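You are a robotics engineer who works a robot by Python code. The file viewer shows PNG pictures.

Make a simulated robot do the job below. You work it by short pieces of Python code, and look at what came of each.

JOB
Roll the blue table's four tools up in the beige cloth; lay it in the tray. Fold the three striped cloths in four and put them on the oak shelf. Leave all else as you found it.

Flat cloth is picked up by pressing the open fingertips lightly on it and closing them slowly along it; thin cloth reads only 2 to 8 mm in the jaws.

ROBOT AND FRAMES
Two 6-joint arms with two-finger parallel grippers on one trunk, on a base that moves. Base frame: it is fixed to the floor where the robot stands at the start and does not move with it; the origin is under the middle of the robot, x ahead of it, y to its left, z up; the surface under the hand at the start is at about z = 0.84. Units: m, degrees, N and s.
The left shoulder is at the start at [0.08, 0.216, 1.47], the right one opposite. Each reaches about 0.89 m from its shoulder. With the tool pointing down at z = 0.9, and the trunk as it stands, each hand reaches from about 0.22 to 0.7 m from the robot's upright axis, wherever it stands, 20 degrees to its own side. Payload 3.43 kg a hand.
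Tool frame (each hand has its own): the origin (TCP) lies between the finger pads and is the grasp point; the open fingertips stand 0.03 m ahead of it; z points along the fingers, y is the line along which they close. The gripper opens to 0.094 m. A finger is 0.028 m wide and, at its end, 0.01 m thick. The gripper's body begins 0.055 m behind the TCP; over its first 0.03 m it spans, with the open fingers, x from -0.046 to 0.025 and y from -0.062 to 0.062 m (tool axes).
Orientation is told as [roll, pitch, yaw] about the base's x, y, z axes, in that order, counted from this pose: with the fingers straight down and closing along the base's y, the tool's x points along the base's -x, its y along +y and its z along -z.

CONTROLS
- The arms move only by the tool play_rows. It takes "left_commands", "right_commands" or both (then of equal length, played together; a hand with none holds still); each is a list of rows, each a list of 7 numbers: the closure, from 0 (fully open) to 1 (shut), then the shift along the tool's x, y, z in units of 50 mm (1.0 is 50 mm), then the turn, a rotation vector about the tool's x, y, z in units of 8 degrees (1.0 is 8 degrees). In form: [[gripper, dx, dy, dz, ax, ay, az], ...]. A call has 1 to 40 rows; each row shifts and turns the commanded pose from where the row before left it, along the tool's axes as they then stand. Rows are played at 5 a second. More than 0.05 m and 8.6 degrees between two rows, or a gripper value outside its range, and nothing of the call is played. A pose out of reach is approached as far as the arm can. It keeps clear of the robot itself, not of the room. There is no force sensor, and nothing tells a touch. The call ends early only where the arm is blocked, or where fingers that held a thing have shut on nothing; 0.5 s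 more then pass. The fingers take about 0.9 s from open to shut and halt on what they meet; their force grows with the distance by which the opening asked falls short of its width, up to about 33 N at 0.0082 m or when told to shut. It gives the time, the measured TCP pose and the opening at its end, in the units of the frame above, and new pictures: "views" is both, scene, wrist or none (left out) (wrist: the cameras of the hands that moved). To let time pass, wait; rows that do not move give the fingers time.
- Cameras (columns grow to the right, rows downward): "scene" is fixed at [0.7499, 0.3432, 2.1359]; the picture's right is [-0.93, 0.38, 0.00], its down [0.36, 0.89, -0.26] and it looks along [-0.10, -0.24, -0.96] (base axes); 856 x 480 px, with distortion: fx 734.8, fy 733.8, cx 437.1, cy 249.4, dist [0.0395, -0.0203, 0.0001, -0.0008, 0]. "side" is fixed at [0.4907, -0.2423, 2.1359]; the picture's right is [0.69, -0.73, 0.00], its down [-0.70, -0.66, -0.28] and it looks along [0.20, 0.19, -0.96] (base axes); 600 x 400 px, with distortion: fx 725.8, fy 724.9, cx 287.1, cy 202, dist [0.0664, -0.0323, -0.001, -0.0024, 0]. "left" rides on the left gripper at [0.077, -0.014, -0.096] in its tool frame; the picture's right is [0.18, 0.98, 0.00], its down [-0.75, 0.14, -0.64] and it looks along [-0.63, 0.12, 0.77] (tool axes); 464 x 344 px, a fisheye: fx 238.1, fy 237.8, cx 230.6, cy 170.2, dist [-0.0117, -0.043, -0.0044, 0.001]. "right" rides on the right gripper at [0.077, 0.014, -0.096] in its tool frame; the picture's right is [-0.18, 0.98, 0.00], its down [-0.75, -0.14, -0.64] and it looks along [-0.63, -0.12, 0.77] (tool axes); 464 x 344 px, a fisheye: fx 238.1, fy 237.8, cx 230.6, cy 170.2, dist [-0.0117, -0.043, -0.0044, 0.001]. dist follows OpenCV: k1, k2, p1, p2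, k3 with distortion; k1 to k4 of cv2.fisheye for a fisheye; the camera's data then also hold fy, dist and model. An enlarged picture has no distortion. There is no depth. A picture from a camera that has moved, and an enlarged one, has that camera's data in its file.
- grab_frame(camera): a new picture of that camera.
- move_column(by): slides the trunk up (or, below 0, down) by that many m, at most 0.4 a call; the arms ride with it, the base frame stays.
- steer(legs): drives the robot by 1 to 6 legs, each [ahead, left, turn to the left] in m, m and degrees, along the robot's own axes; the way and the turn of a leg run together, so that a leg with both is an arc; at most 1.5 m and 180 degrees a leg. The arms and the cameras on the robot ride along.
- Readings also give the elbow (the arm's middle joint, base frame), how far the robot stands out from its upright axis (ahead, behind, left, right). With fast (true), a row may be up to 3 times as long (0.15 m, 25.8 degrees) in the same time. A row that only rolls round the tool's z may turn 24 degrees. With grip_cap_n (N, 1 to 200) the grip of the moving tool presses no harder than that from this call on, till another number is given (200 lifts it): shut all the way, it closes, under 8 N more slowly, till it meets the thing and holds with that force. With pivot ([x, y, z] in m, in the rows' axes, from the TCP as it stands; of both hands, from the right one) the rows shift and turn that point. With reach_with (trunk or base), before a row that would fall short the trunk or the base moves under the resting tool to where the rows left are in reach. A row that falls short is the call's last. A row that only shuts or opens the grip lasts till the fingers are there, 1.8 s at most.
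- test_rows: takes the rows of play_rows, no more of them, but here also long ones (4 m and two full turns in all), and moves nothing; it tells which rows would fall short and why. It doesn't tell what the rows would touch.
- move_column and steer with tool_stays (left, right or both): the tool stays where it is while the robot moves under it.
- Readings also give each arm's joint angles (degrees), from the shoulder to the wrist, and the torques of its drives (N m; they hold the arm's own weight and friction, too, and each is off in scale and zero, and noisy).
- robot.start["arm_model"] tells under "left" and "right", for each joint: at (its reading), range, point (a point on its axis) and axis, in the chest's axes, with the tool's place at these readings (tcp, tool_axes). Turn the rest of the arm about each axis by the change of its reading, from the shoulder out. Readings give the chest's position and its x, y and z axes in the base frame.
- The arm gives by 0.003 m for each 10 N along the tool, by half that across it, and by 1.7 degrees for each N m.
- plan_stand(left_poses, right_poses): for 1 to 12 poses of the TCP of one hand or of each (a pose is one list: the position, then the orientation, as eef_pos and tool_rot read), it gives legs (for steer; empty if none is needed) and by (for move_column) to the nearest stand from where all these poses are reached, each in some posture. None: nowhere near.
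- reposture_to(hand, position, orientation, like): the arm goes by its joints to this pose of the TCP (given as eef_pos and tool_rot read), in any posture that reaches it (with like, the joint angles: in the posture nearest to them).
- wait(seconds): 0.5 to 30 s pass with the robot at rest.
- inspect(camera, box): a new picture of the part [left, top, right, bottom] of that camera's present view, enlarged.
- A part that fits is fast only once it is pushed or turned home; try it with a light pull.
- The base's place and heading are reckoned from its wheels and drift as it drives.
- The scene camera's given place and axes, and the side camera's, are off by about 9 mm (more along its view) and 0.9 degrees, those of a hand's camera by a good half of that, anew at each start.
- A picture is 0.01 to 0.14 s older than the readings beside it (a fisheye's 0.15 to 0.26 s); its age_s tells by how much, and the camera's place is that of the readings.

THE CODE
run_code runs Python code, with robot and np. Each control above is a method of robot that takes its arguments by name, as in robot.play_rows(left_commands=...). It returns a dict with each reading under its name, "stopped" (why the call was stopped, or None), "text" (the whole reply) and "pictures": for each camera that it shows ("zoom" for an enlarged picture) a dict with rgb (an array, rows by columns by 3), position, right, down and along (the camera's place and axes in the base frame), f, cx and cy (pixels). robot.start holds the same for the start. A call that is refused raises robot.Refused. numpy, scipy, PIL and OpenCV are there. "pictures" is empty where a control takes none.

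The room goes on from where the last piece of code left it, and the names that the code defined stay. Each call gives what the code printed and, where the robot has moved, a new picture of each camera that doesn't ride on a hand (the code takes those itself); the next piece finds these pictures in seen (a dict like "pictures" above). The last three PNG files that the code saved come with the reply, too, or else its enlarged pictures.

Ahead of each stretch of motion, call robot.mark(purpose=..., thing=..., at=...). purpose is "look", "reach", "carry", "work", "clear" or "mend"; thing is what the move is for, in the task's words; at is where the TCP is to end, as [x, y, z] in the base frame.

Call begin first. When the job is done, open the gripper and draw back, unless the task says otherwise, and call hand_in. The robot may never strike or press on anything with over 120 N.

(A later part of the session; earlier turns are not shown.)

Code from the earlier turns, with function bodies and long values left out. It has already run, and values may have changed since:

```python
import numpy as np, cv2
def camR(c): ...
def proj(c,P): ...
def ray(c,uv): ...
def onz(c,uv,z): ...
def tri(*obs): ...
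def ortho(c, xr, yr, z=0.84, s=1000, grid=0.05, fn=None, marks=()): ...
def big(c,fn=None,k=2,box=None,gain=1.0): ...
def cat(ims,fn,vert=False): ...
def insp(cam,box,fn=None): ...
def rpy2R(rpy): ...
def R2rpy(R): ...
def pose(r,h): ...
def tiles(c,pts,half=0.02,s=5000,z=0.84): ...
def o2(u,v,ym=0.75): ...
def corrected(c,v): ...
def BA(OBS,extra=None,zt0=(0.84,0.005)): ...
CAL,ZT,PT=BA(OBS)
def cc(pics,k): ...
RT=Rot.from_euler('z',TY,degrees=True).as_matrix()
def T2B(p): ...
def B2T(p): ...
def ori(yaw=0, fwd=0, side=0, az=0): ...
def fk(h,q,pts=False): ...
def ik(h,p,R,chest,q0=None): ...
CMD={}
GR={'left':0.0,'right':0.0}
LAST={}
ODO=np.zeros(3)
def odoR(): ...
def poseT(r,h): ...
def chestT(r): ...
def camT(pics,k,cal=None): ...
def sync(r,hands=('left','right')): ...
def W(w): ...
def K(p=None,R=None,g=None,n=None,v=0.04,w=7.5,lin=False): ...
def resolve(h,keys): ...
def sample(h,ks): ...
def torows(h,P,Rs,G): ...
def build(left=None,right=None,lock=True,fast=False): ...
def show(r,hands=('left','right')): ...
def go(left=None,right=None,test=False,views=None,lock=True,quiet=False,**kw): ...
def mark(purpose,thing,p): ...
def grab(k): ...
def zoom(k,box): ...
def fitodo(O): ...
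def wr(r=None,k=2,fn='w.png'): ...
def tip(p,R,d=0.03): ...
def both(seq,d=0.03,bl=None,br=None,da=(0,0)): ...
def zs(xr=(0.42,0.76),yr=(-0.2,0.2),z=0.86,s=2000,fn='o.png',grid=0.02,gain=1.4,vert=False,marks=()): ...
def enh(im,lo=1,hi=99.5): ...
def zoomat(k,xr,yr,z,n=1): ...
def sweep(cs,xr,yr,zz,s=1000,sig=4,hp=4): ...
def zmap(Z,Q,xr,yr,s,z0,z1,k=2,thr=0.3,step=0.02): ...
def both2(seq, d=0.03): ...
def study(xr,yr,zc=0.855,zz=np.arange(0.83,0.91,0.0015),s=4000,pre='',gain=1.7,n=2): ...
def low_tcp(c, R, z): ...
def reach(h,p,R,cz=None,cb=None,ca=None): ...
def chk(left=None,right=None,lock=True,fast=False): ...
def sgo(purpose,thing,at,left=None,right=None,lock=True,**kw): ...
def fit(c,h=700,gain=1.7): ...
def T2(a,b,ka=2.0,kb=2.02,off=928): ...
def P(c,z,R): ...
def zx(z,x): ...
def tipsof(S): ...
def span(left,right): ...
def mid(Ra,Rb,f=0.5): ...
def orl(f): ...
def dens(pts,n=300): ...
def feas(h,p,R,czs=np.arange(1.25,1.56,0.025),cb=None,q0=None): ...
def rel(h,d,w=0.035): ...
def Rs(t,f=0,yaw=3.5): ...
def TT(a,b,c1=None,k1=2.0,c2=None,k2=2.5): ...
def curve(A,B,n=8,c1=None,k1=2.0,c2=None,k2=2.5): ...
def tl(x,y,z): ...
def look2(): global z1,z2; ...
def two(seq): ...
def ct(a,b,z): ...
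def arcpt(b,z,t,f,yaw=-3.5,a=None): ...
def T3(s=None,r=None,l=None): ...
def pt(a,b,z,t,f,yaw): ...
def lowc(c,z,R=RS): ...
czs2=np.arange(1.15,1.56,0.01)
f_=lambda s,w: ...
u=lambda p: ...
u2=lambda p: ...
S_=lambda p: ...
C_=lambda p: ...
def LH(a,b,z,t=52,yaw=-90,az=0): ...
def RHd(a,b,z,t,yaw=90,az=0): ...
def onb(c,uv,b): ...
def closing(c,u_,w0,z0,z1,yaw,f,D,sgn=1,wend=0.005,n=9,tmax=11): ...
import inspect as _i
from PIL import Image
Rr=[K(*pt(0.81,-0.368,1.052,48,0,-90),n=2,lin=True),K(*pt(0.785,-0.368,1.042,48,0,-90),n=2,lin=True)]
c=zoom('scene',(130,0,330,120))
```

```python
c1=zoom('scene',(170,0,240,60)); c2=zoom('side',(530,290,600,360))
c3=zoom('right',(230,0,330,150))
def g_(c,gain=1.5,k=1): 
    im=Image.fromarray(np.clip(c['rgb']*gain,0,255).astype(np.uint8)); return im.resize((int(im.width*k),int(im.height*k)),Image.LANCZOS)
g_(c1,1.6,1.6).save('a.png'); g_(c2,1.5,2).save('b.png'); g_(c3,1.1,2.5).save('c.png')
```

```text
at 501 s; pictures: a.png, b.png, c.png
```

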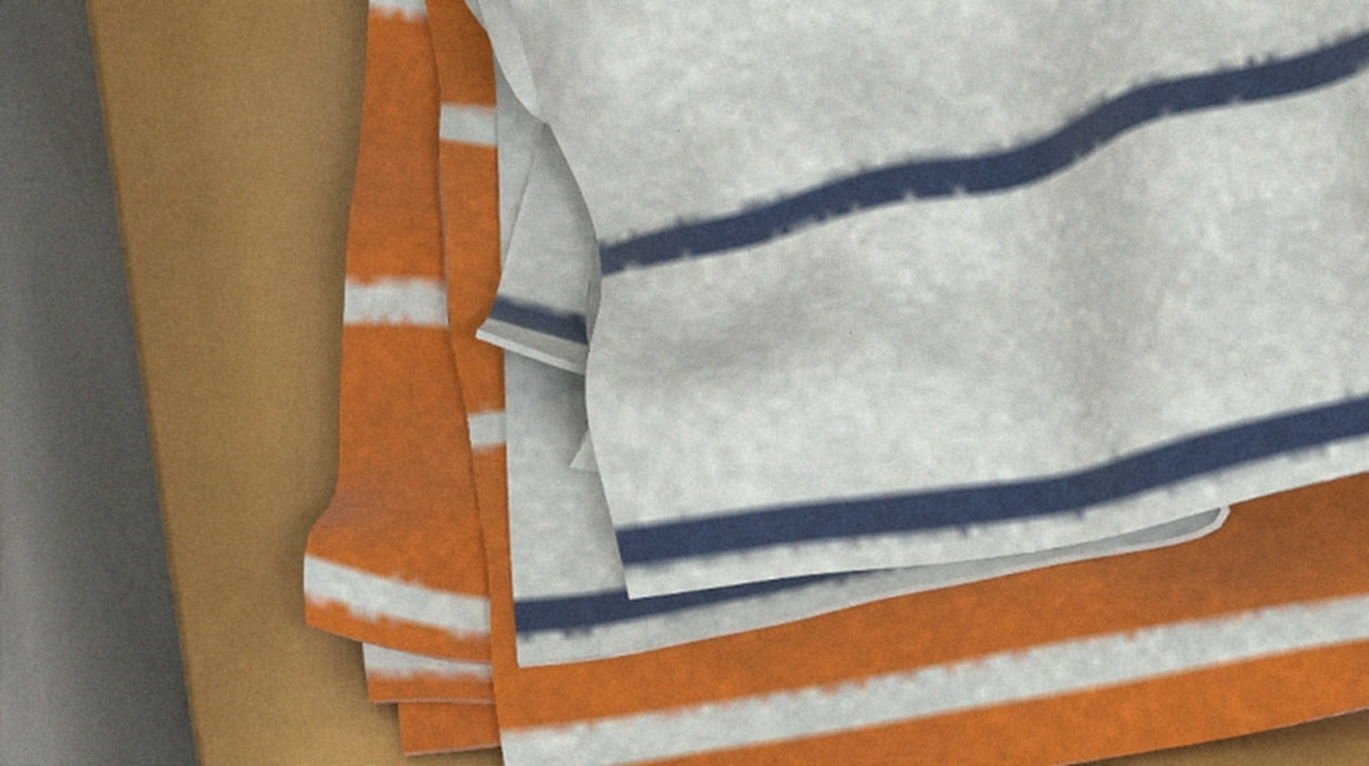

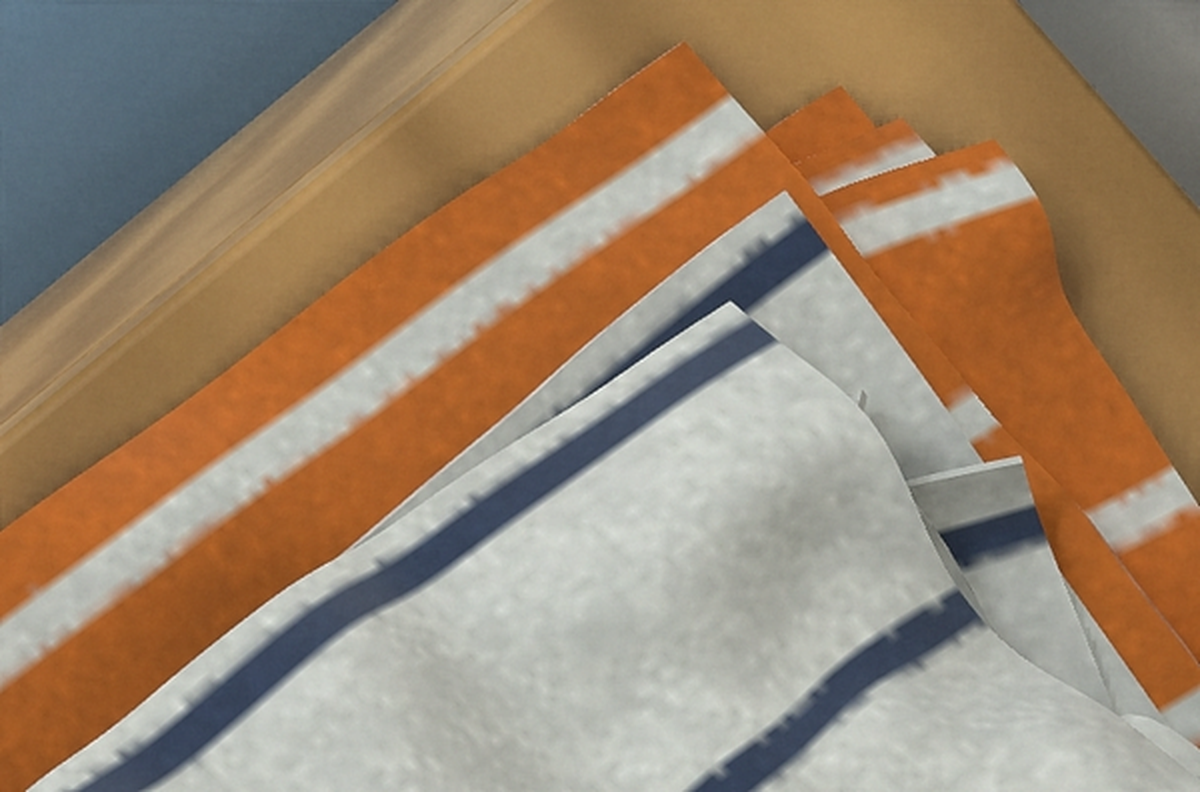

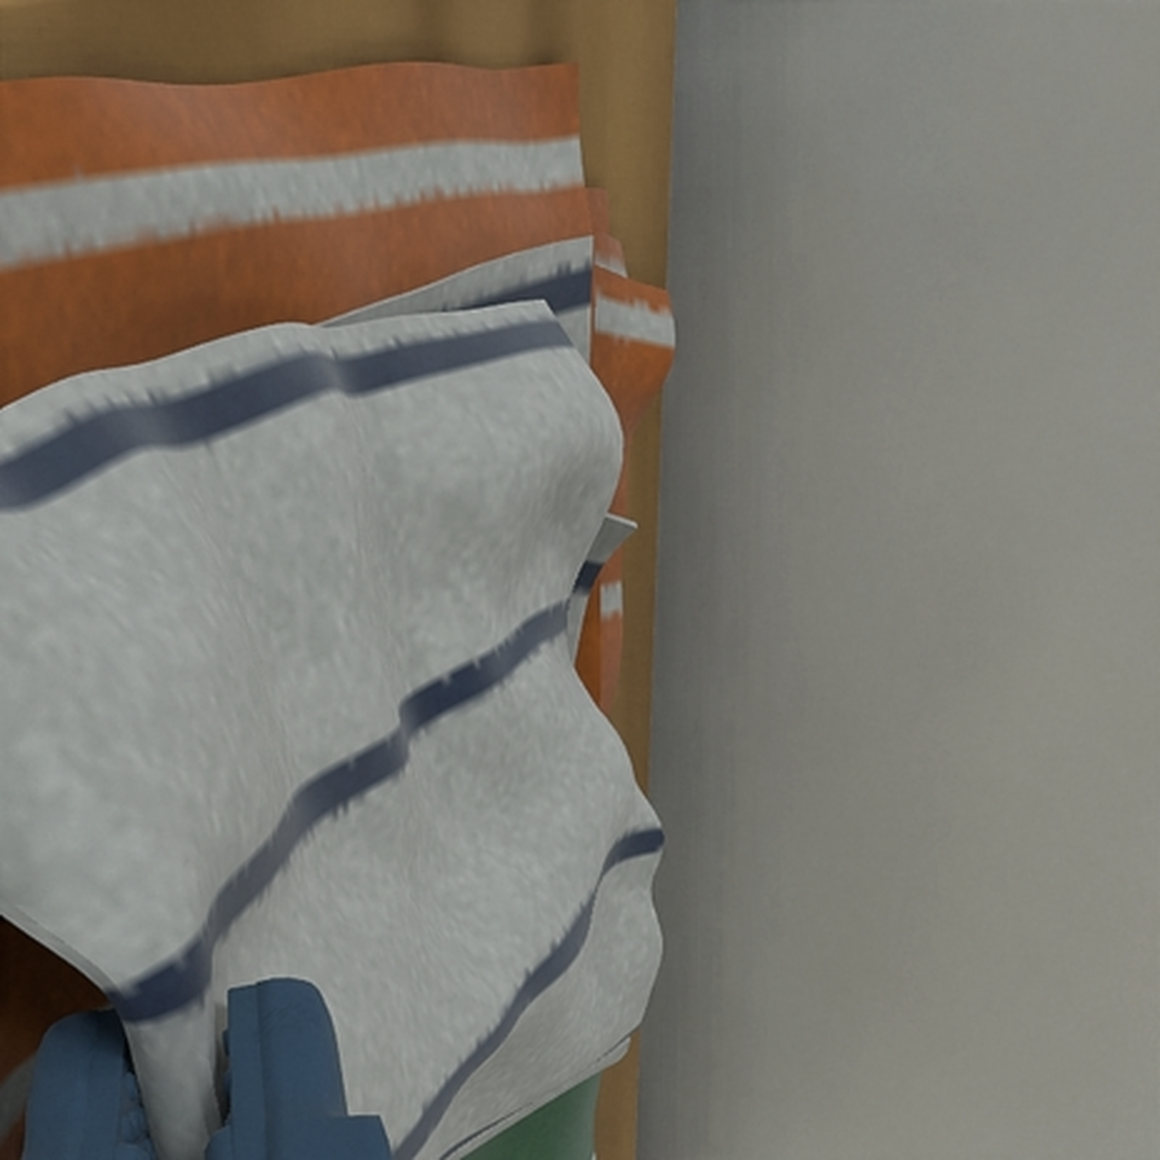

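```python
c=grab('right'); 
im=ortho(c,(0.72,1.02),(-0.64,-0.25),z=1.005,s=3000,grid=0.02)
cat([im],'o.png')
c3=zoom('right',(240,70,330,190)); g_(c3,1.1,2.5).save('c.png')
print(c['position'],c['along'])
```

```text
[ 0.7022 -0.2905  1.1375] [ 0.4893 -0.6339 -0.599 ]
at 501 s; pictures: o.png, c.png
```

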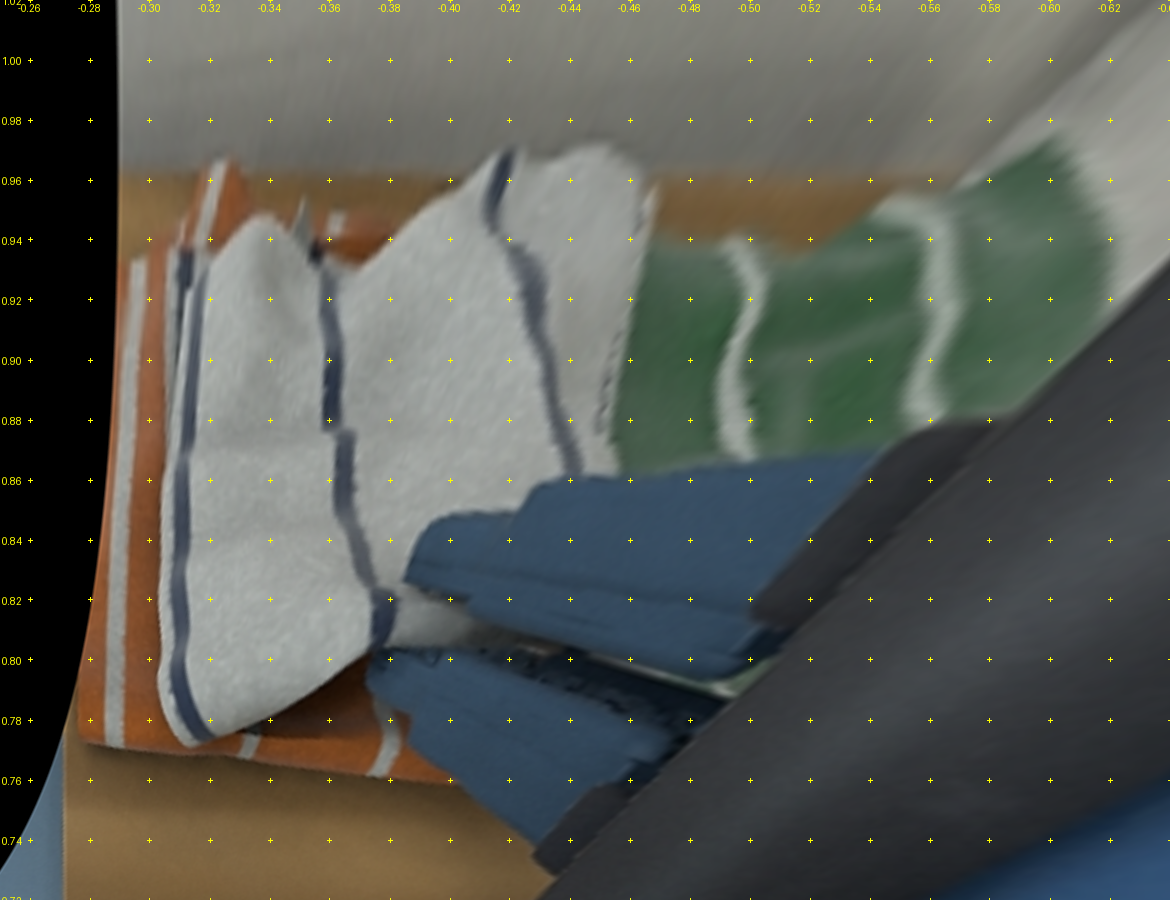

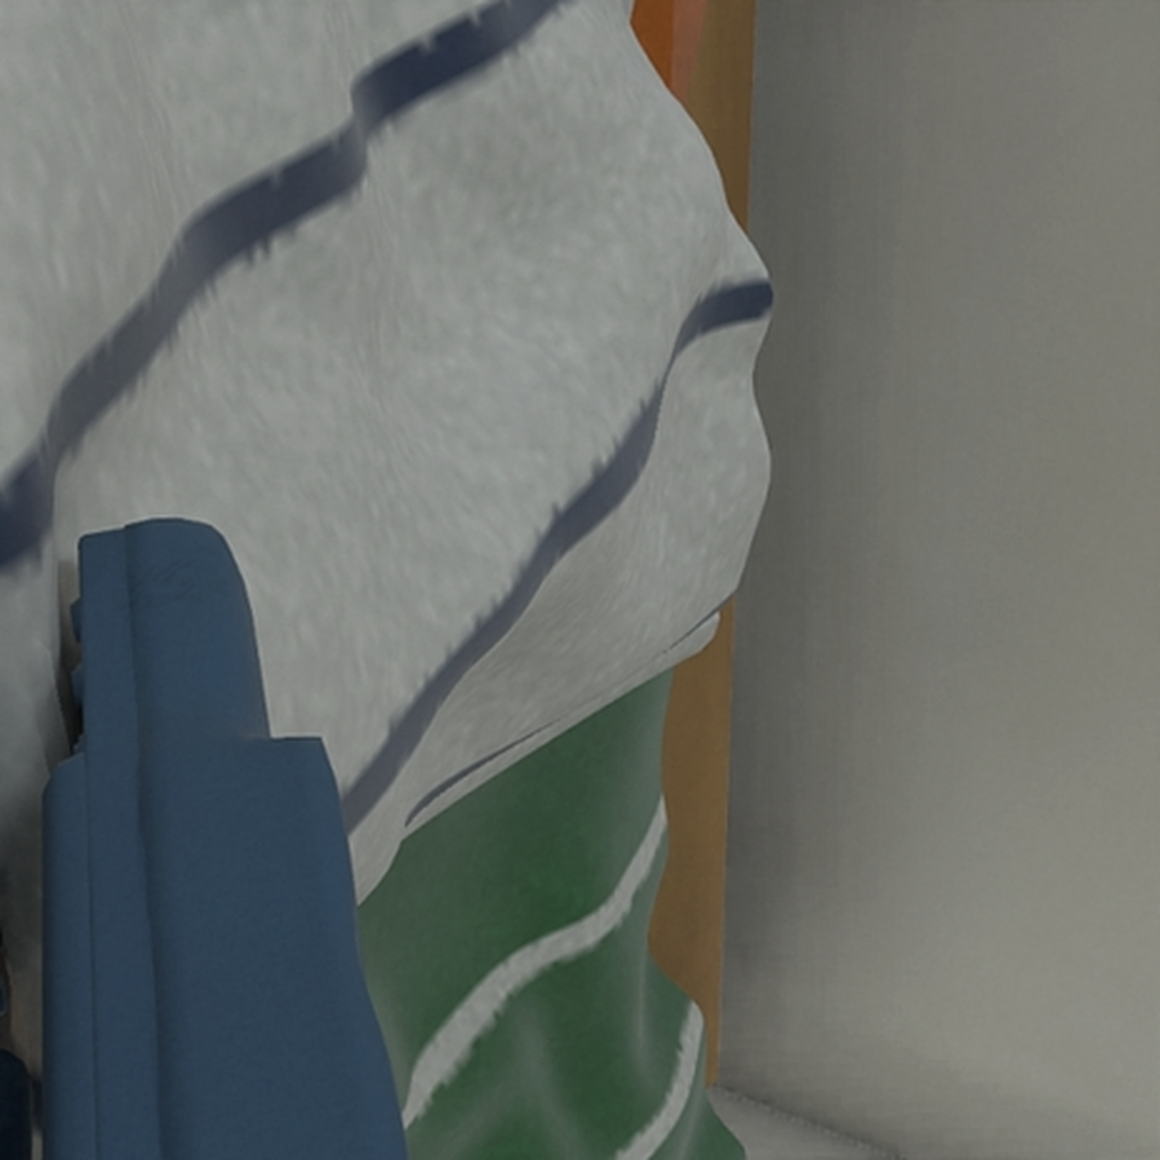

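```python
for nm,p1,p2 in [('L2 corner',(478,333),(1020,460)),('L2 stripe',(497,305),(1033,520)),('L1',(518,665),(787,193)),('L4',(629,597),(731,302)),('L3',(572,466),(863,392)),('L4 stripe2',(600,260),(970,607)),('orange top',(503,790),(685,43))]:
    print(nm, TT(p1,p2,c1,1.6,c2,2))
print(czs2)
np.set_printoptions(precision=3,suppress=True)
for args in [(48,0,-90),(0,30,0),(0,30,180),(0,-30,180),(20,30,0)]:
    print(args); print(Rs(*args).T)
```

```text
L2 corner (array([ 0.9536, -0.3538,  1.0042]), 0.0007)
L2 stripe (array([ 0.9517, -0.3618,  0.9982]), 0.0006)
L1 (array([ 0.9586, -0.3097,  0.9916]), 0.0008)
L4 (array([ 0.9417, -0.3157,  0.9929]), 0.0006)
L3 (array([ 0.9457, -0.3351,  0.9971]), 0.0008)
L4 stripe2 (array([ 0.9364, -0.3648,  0.9992]), 0.0006)
orange top (array([ 0.9603, -0.2853,  0.9993]), 0.0005)
('yaw', 'fwd', 'side', 'az') (0, 0, 0, 0)
[1.15 1.16 1.17 1.18 1.19 1.2  1.21 1.22 1.23 1.24 1.25 1.26 1.27 1.28 1.29 1.3  1.31 1.32 1.33 1.34 1.35 1.36 1.37 1.38 1.39 1.4  1.41 1.42 1.43
 1.44 1.45 1.46 1.47 1.48 1.49 1.5  1.51 1.52 1.53 1.54 1.55 1.56]
(48, 0, -90)
[[-0.     1.    -0.   ]
 [ 0.669  0.     0.743]
 [ 0.743  0.    -0.669]]
(0, 30, 0)
[[-0.866  0.    -0.5  ]
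 [ 0.     1.     0.   ]
 [ 0.5    0.    -0.866]]
(0, 30, 180)
[[ 0.866 -0.    -0.5  ]
 [-0.    -1.     0.   ]
 [-0.5    0.    -0.866]]
(0, -30, 180)
[[ 0.866 -0.     0.5  ]
 [-0.    -1.     0.   ]
 [ 0.5   -0.    -0.866]]
(20, 30, 0)
[[-0.866  0.171 -0.47 ]
 [-0.     0.94   0.342]
 [ 0.5    0.296 -0.814]]
at 501 s; pictures: none, as the robot has not moved
```

```python
for cb in (None,0.1,0.0):
  for f in (20,30,35,40,45):
    for yaw in (-25,):
        print(cb,f,yaw,end=' '); feas('right',*pt(0.96,-0.357,0.998,0,f,yaw),czs=czs2,cb=cb)
for f in (30,40,50):
    print('cam up',f,end=' '); feas('right',*pt(0.96,-0.357,0.998,0,-f,155),czs=czs2)
for t in (20,30,40,50):
    print('yaw-90',t,end=' '); feas('right',*pt(0.96,-0.357,0.998,t,0,-90),czs=czs2)
    print('yaw-115',t,end=' '); feas('right',*pt(0.96,-0.357,0.998,t,0,-115),czs=czs2)
```

```text
None 20 -25 right [ 0.951 -0.353  1.026] None
None 30 -25 right [ 0.946 -0.351  1.024] None
None 35 -25 right [ 0.944 -0.35   1.023] None
None 40 -25 right [ 0.943 -0.349  1.021] None
None 45 -25 right [ 0.941 -0.348  1.019] (np.float64(1.15), np.float64(1.3))
0.1 20 -25 right [ 0.951 -0.353  1.026] None
0.1 30 -25 right [ 0.946 -0.351  1.024] (np.float64(1.15), np.float64(1.31))
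0.1 35 -25 right [ 0.944 -0.35   1.023] (np.float64(1.15), np.float64(1.37))
0.1 40 -25 right [ 0.943 -0.349  1.021] (np.float64(1.15), np.float64(1.41))
0.1 45 -25 right [ 0.941 -0.348  1.019] (np.float64(1.15), np.float64(1.43))
0.0 20 -25 right [ 0.951 -0.353  1.026] None
0.0 30 -25 right [ 0.946 -0.351  1.024] (np.float64(1.15), np.float64(1.4))
0.0 35 -25 right [ 0.944 -0.35   1.023] (np.float64(1.15), np.float64(1.43))
0.0 40 -25 right [ 0.943 -0.349  1.021] (np.float64(1.15), np.float64(1.46))
0.0 45 -25 right [ 0.941 -0.348  1.019] (np.float64(1.15), np.float64(1.47))
cam up 30 right [ 0.946 -0.351  1.024] None
cam up 40 right [ 0.943 -0.349  1.021] None
cam up 50 right [ 0.939 -0.347  1.017] None
yaw-90 20 right [ 0.95  -0.357  1.026] None
yaw-115 20 right [ 0.951 -0.353  1.026] None
yaw-90 30 right [ 0.945 -0.357  1.024] None
yaw-115 30 right [ 0.946 -0.351  1.024] None
yaw-90 40 right [ 0.941 -0.357  1.021] None
yaw-115 40 right [ 0.943 -0.349  1.021] None
yaw-90 50 right [ 0.937 -0.357  1.017] (np.float64(1.15), np.float64(1.24))
yaw-115 50 right [ 0.939 -0.347  1.017] (np.float64(1.15), np.float64(1.34))
at 501 s; pictures: none, as the robot has not moved
```

```python
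r=sgo('carry','white striped cloth',(0.75,-0.368,1.035),right=[K(*pt(0.772,-0.368,1.015,48,0,-90),n=3,lin=True)])
ph,Rh=pt(0.76,-0.25,1.12,0,30,-25)
Rr=rel('right',(-0.04,0,0.02),w=0.03)+[K((0.69,-0.32,1.11),mid(Rs(48,0,-90),Rh,0.4),n=4),K(ph,Rh,n=6)]
r=sgo('clear','white striped cloth',ph,right=Rr)
zs((0.72,1.02),(-0.47,-0.25),z=0.998,s=3000,grid=0.02,fn='o.png',gain=1.2)
c=grab('right'); g_(c,1.2,3).save('w.png')
cat([ortho(c,(0.70,1.02),(-0.64,-0.25),z=1.0,s=3000,grid=0.02)],'p.png')
```

```text
rows 3 t=502.0 stopped=None chest=[0.127 0.218 1.348]
 right p=[ 0.749 -0.369  1.034] err_mm=[-0.9 -0.6 -0.8] ang=0.1 w=0.0096 q=[44, 34, 0, 81, 32, -79, 50] tq=[1.4, 18.94, 0.31, 7.3, 0.49, 0.38, -0.01]
rows 16 t=505.8 stopped=None chest=[0.127 0.218 1.348]
 right p=[ 0.746 -0.244  1.146] err_mm=[-0.7 -0.9 -0.2] ang=0.3 w=0.0296 q=[25, 41, 0, 101, 0, -112, 0] tq=[1.89, 17.82, 0.23, 6.14, 0.1, 0.44, 0.0]
at 506 s; pictures: scene, side, o.png, w.png, p.png
```

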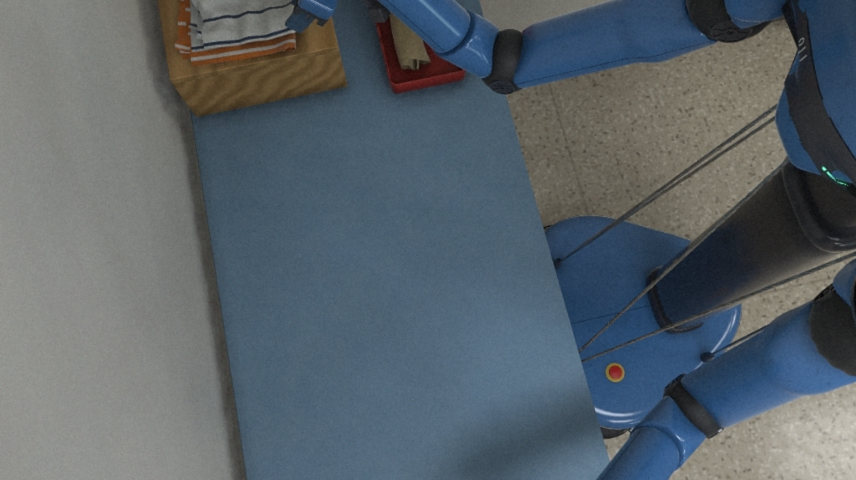

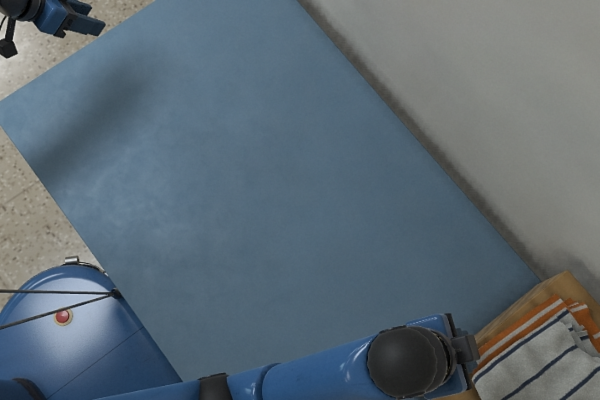

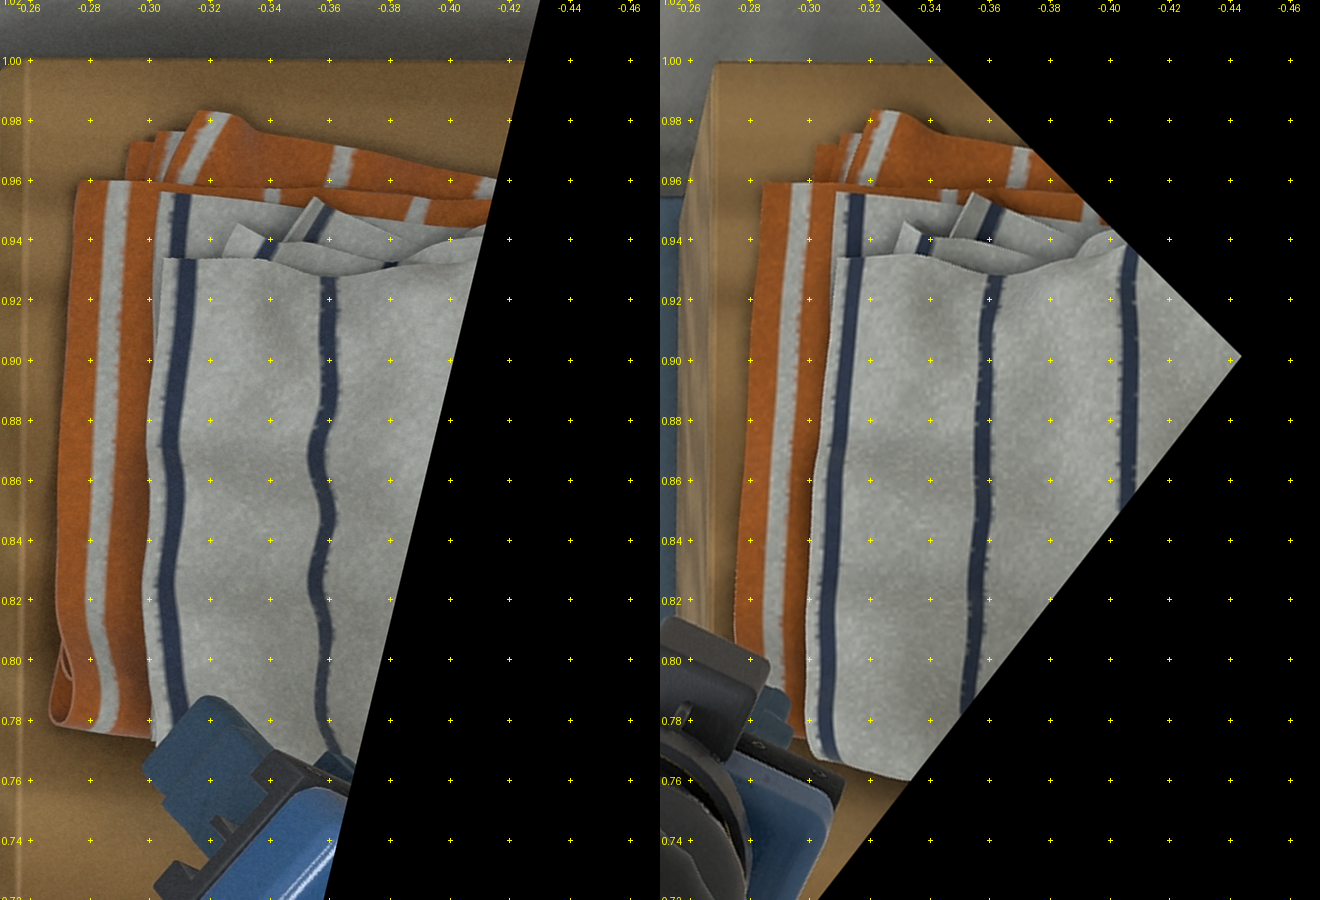

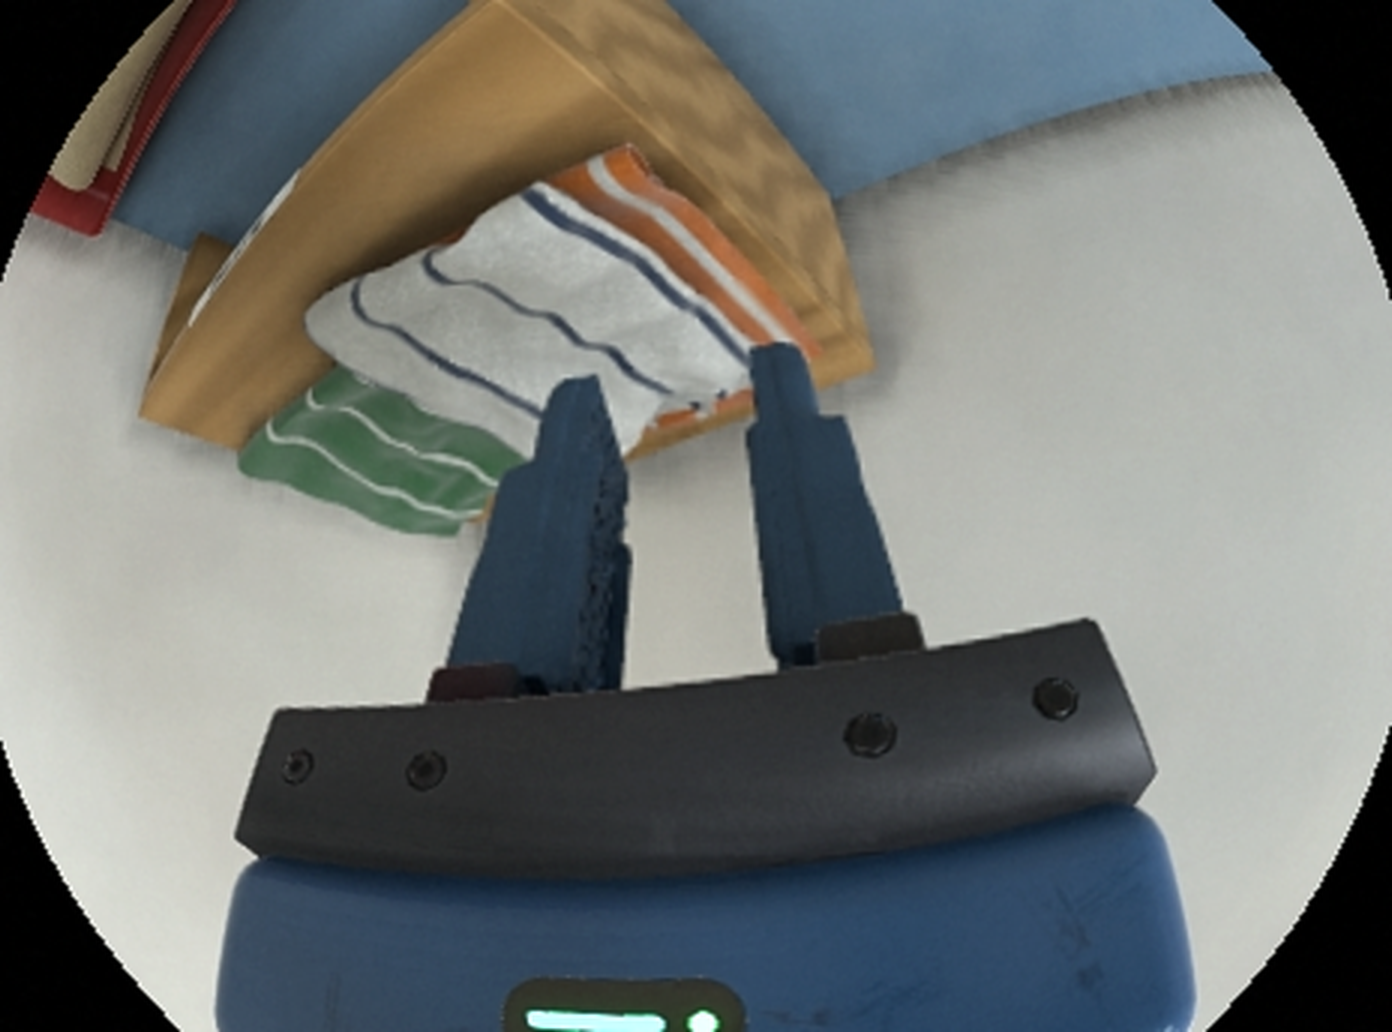

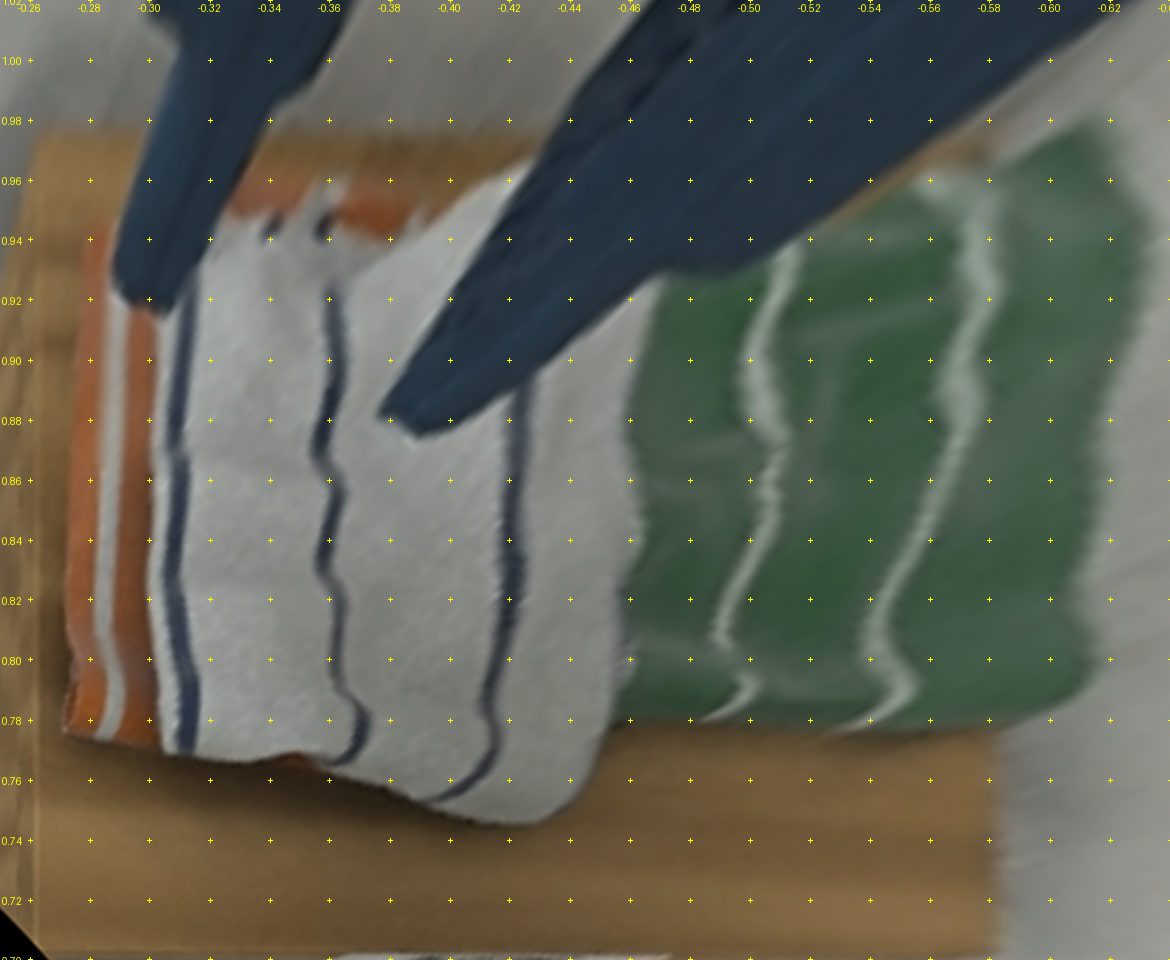

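```python
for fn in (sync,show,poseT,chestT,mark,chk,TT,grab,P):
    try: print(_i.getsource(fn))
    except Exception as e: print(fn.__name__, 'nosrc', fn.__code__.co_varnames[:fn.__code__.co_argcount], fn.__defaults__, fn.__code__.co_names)
print(ODO, RT, CAL)
print(LAST['r']['text'])
for cb in (0.08,0.05,0.02):
  for f in (25,28,30,33):
    print(cb,f,end=' '); feas('right',*pt(0.96,-0.356,1.003,0,f,-18),czs=czs2,cb=cb)
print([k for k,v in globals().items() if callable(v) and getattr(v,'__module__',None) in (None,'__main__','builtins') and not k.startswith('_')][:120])
```

```text
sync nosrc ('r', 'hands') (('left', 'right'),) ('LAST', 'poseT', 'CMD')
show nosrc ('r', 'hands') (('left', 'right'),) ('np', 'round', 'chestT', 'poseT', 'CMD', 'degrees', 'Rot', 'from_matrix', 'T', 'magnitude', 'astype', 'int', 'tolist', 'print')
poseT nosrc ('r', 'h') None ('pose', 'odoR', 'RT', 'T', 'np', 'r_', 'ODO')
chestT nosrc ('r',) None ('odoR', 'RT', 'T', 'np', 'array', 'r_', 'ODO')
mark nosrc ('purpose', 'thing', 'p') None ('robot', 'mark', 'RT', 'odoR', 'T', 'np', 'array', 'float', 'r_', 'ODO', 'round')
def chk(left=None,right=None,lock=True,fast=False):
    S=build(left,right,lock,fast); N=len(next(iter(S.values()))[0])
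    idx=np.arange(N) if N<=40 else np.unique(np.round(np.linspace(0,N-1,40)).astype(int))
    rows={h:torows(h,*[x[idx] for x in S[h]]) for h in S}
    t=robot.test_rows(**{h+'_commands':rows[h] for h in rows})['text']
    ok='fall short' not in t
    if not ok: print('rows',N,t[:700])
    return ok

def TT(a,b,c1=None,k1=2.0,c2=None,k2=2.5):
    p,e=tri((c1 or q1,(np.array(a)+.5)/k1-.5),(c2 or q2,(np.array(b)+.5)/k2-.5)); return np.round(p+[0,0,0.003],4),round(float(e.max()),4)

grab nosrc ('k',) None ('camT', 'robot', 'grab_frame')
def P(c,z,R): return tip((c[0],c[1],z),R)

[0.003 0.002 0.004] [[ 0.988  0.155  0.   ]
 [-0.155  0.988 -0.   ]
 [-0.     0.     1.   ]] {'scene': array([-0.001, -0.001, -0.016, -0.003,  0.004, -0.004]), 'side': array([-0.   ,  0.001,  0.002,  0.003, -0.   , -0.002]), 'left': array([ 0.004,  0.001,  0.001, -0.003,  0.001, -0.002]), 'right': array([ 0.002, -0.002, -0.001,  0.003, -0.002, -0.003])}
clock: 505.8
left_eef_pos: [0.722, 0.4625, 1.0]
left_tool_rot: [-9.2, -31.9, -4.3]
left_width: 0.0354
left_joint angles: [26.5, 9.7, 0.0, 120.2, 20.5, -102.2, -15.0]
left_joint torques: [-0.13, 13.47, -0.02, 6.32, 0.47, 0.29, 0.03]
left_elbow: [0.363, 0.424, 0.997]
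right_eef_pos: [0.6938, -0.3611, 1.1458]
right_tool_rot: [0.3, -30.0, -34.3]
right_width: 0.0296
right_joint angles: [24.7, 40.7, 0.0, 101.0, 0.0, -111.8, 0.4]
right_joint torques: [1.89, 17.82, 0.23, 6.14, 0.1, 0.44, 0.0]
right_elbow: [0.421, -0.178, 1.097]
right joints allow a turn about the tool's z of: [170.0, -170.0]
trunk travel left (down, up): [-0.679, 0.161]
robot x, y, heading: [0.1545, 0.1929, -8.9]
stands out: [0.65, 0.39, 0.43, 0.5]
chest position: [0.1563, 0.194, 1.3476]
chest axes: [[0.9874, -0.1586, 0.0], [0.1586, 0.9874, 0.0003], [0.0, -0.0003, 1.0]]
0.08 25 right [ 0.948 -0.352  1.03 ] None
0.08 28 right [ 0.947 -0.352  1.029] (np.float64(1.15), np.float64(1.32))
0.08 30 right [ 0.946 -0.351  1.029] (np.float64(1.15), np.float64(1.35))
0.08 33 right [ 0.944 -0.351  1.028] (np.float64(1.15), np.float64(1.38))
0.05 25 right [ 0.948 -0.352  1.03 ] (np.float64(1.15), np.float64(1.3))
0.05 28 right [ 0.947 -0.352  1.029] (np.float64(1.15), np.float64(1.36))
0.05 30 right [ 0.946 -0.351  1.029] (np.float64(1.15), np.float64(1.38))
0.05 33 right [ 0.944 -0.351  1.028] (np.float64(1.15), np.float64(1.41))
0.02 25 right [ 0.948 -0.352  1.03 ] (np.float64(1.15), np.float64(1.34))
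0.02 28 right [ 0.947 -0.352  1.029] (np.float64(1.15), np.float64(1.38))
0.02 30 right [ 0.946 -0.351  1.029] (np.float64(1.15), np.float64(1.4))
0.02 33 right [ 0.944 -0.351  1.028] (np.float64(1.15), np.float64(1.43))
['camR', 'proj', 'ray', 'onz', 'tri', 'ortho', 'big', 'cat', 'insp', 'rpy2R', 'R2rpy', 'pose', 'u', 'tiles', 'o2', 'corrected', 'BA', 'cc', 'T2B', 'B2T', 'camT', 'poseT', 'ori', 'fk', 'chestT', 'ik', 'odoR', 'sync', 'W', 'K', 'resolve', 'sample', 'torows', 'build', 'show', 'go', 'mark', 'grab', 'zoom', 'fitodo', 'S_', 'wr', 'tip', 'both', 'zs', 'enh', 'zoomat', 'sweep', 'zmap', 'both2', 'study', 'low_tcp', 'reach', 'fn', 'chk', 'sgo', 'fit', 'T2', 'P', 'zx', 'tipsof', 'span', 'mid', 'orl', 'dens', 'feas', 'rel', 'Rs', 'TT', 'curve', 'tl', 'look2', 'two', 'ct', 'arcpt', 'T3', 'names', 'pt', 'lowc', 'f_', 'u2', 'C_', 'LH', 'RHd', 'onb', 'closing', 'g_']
at 506 s; pictures: none, as the robot has not moved
```

```python
mark('mend','white striped cloth',(0.746,-0.414,1.146))
r=robot.steer(legs=[[0,-0.17,0]]); sync(r); show(r); print(r['robot x, y, heading'])
c=grab('right'); g_(c,1.2,3).save('w.png')
cat([ortho(c,(0.70,1.02),(-0.64,-0.25),z=0.998,s=3000,grid=0.02)],'p.png')
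zs((0.72,1.02),(-0.47,-0.25),z=0.998,s=3000,grid=0.02,fn='o.png',gain=1.2)
```

```text
t=507.6 stopped=None chest=[0.127 0.053 1.348]
 left p=[0.643 0.406 0.999] err_mm=[0. 0. 0.] ang=0.0 w=0.0354 q=[26, 10, 0, 120, 20, -102, -15] tq=[0.26, 14.0, 0.13, 5.88, 0.62, 0.28, -0.07]
 right p=[ 0.745 -0.41   1.147] err_mm=[0. 0. 0.] ang=0.0 w=0.0296 q=[24, 41, 0, 101, 0, -112, 0] tq=[1.89, 17.75, 0.35, 6.0, -0.12, 0.38, -0.03]
[0.1254, 0.0282, -9.2]
at 508 s; pictures: scene, side, w.png, p.png, o.png
```

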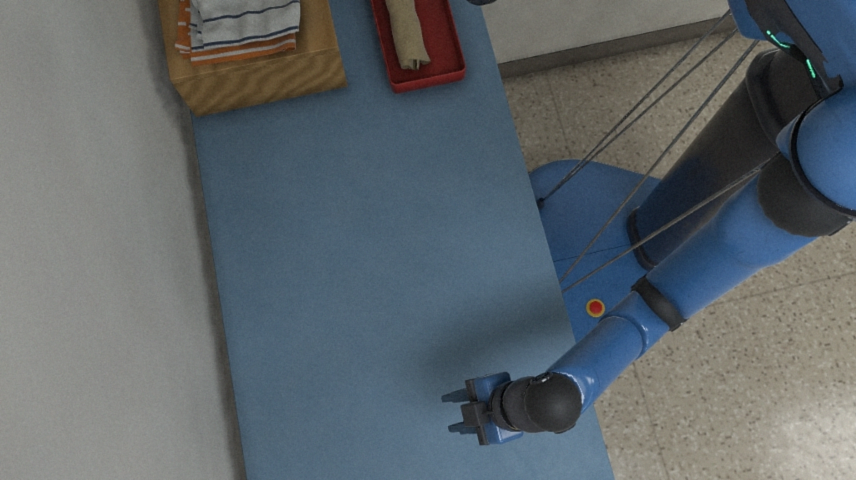

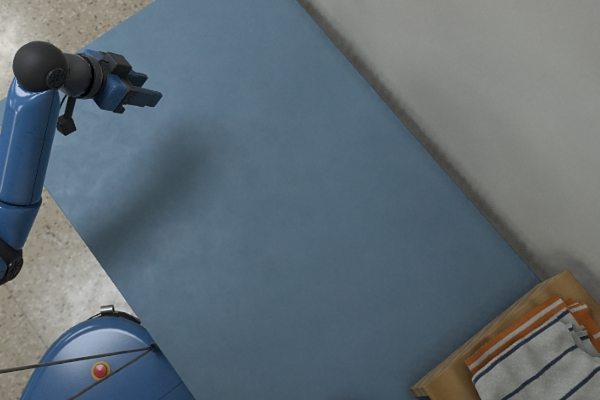

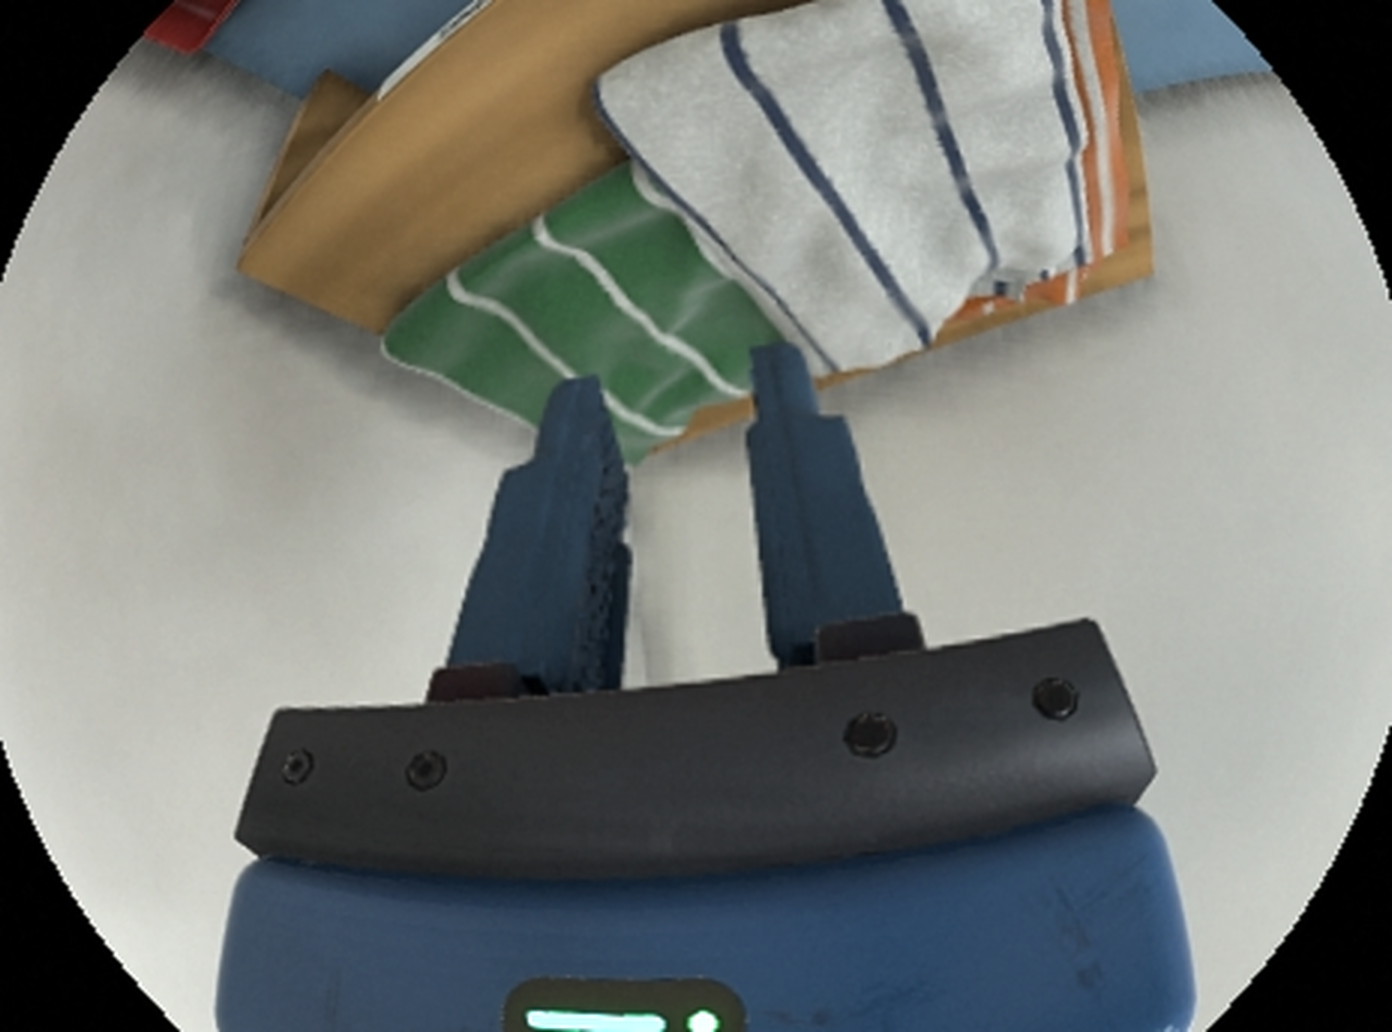

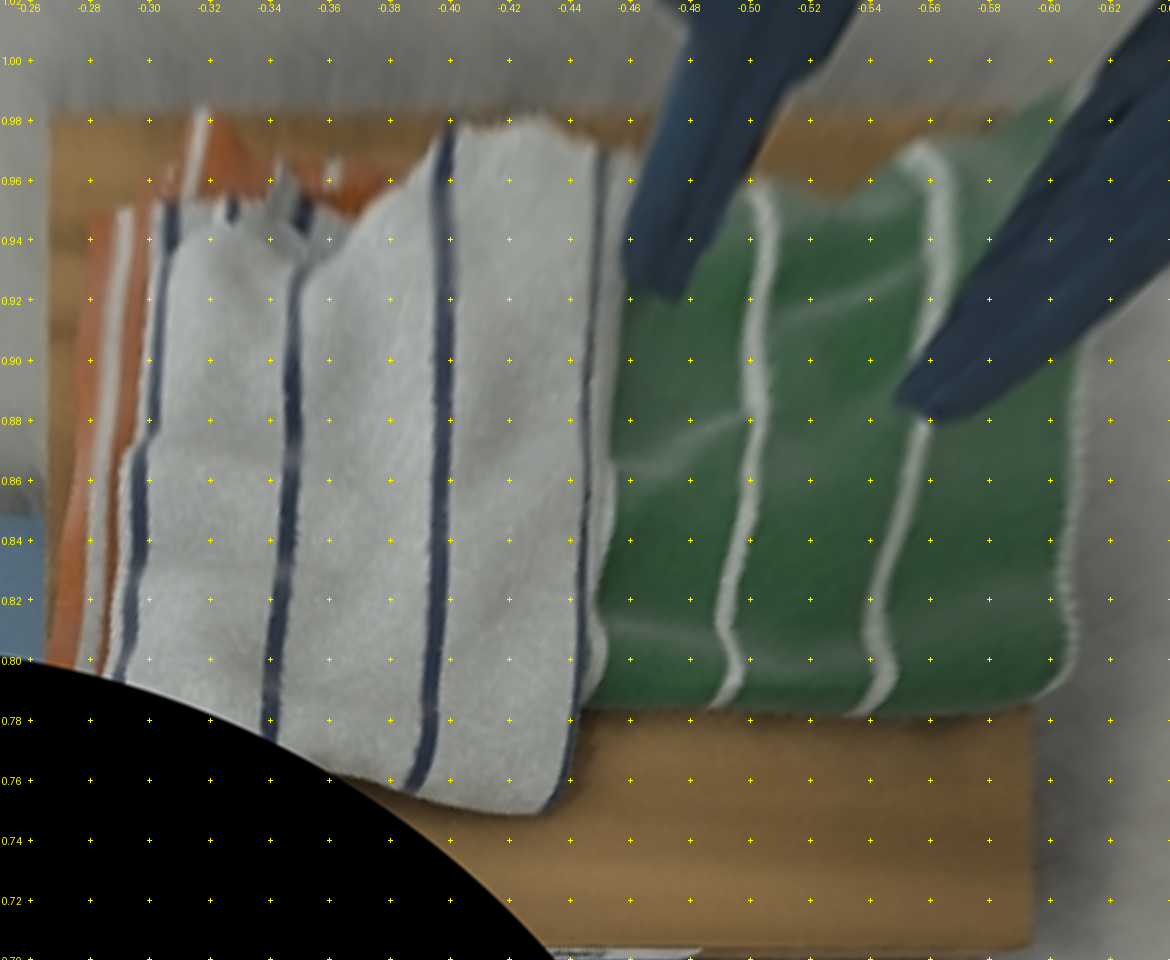

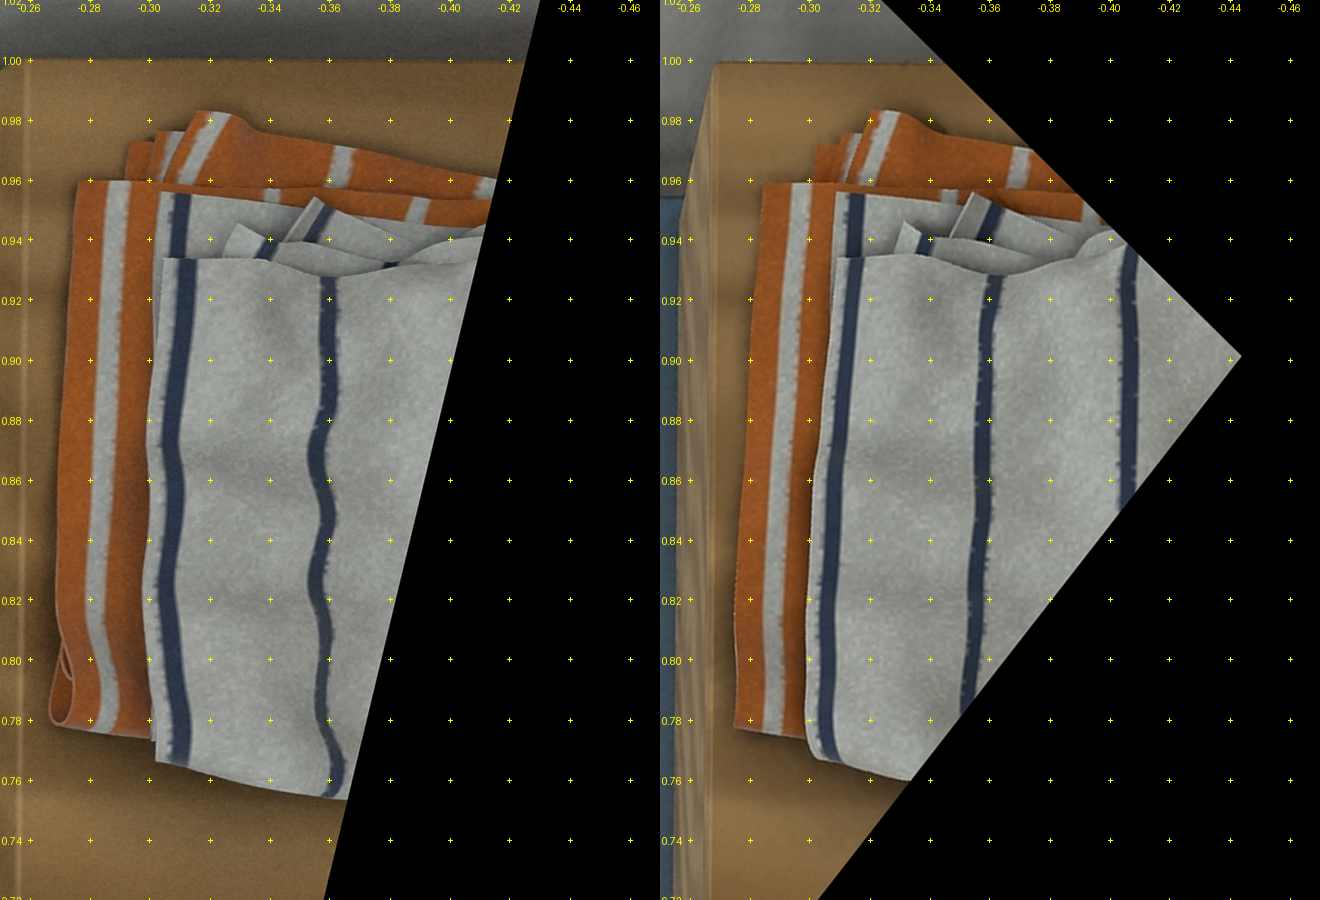

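```python
Rr=[K(*pt(0.88,-0.38,1.085,0,31,-20),g=W(0.022),n=4),K(*pt(0.9585,-0.358,1.026,0,31,-18),n=4)]
r=sgo('mend','white striped cloth',(0.944,-0.353,1.052),right=Rr)
c1=zoom('scene',(160,0,250,60)); c2=zoom('side',(520,280,600,370)); c3=zoom('right',(170,60,310,170))
g_(c1,1.6,1.6).save('a.png'); g_(c2,1.5,2).save('b.png'); g_(c3,1.2,2.5).save('c.png')
```

```text
rows 8 t=509.6 stopped=None chest=[0.127 0.049 1.348]
 right p=[ 0.944 -0.356  1.05 ] err_mm=[ 0.4 -2.7 -1.4] ang=0.2 w=0.0236 q=[14, 62, 0, 38, -2, -69, 5] tq=[1.9, 23.22, 0.21, 7.79, 0.04, 0.29, -0.06]
at 510 s; pictures: scene, side, a.png, b.png, c.png
```

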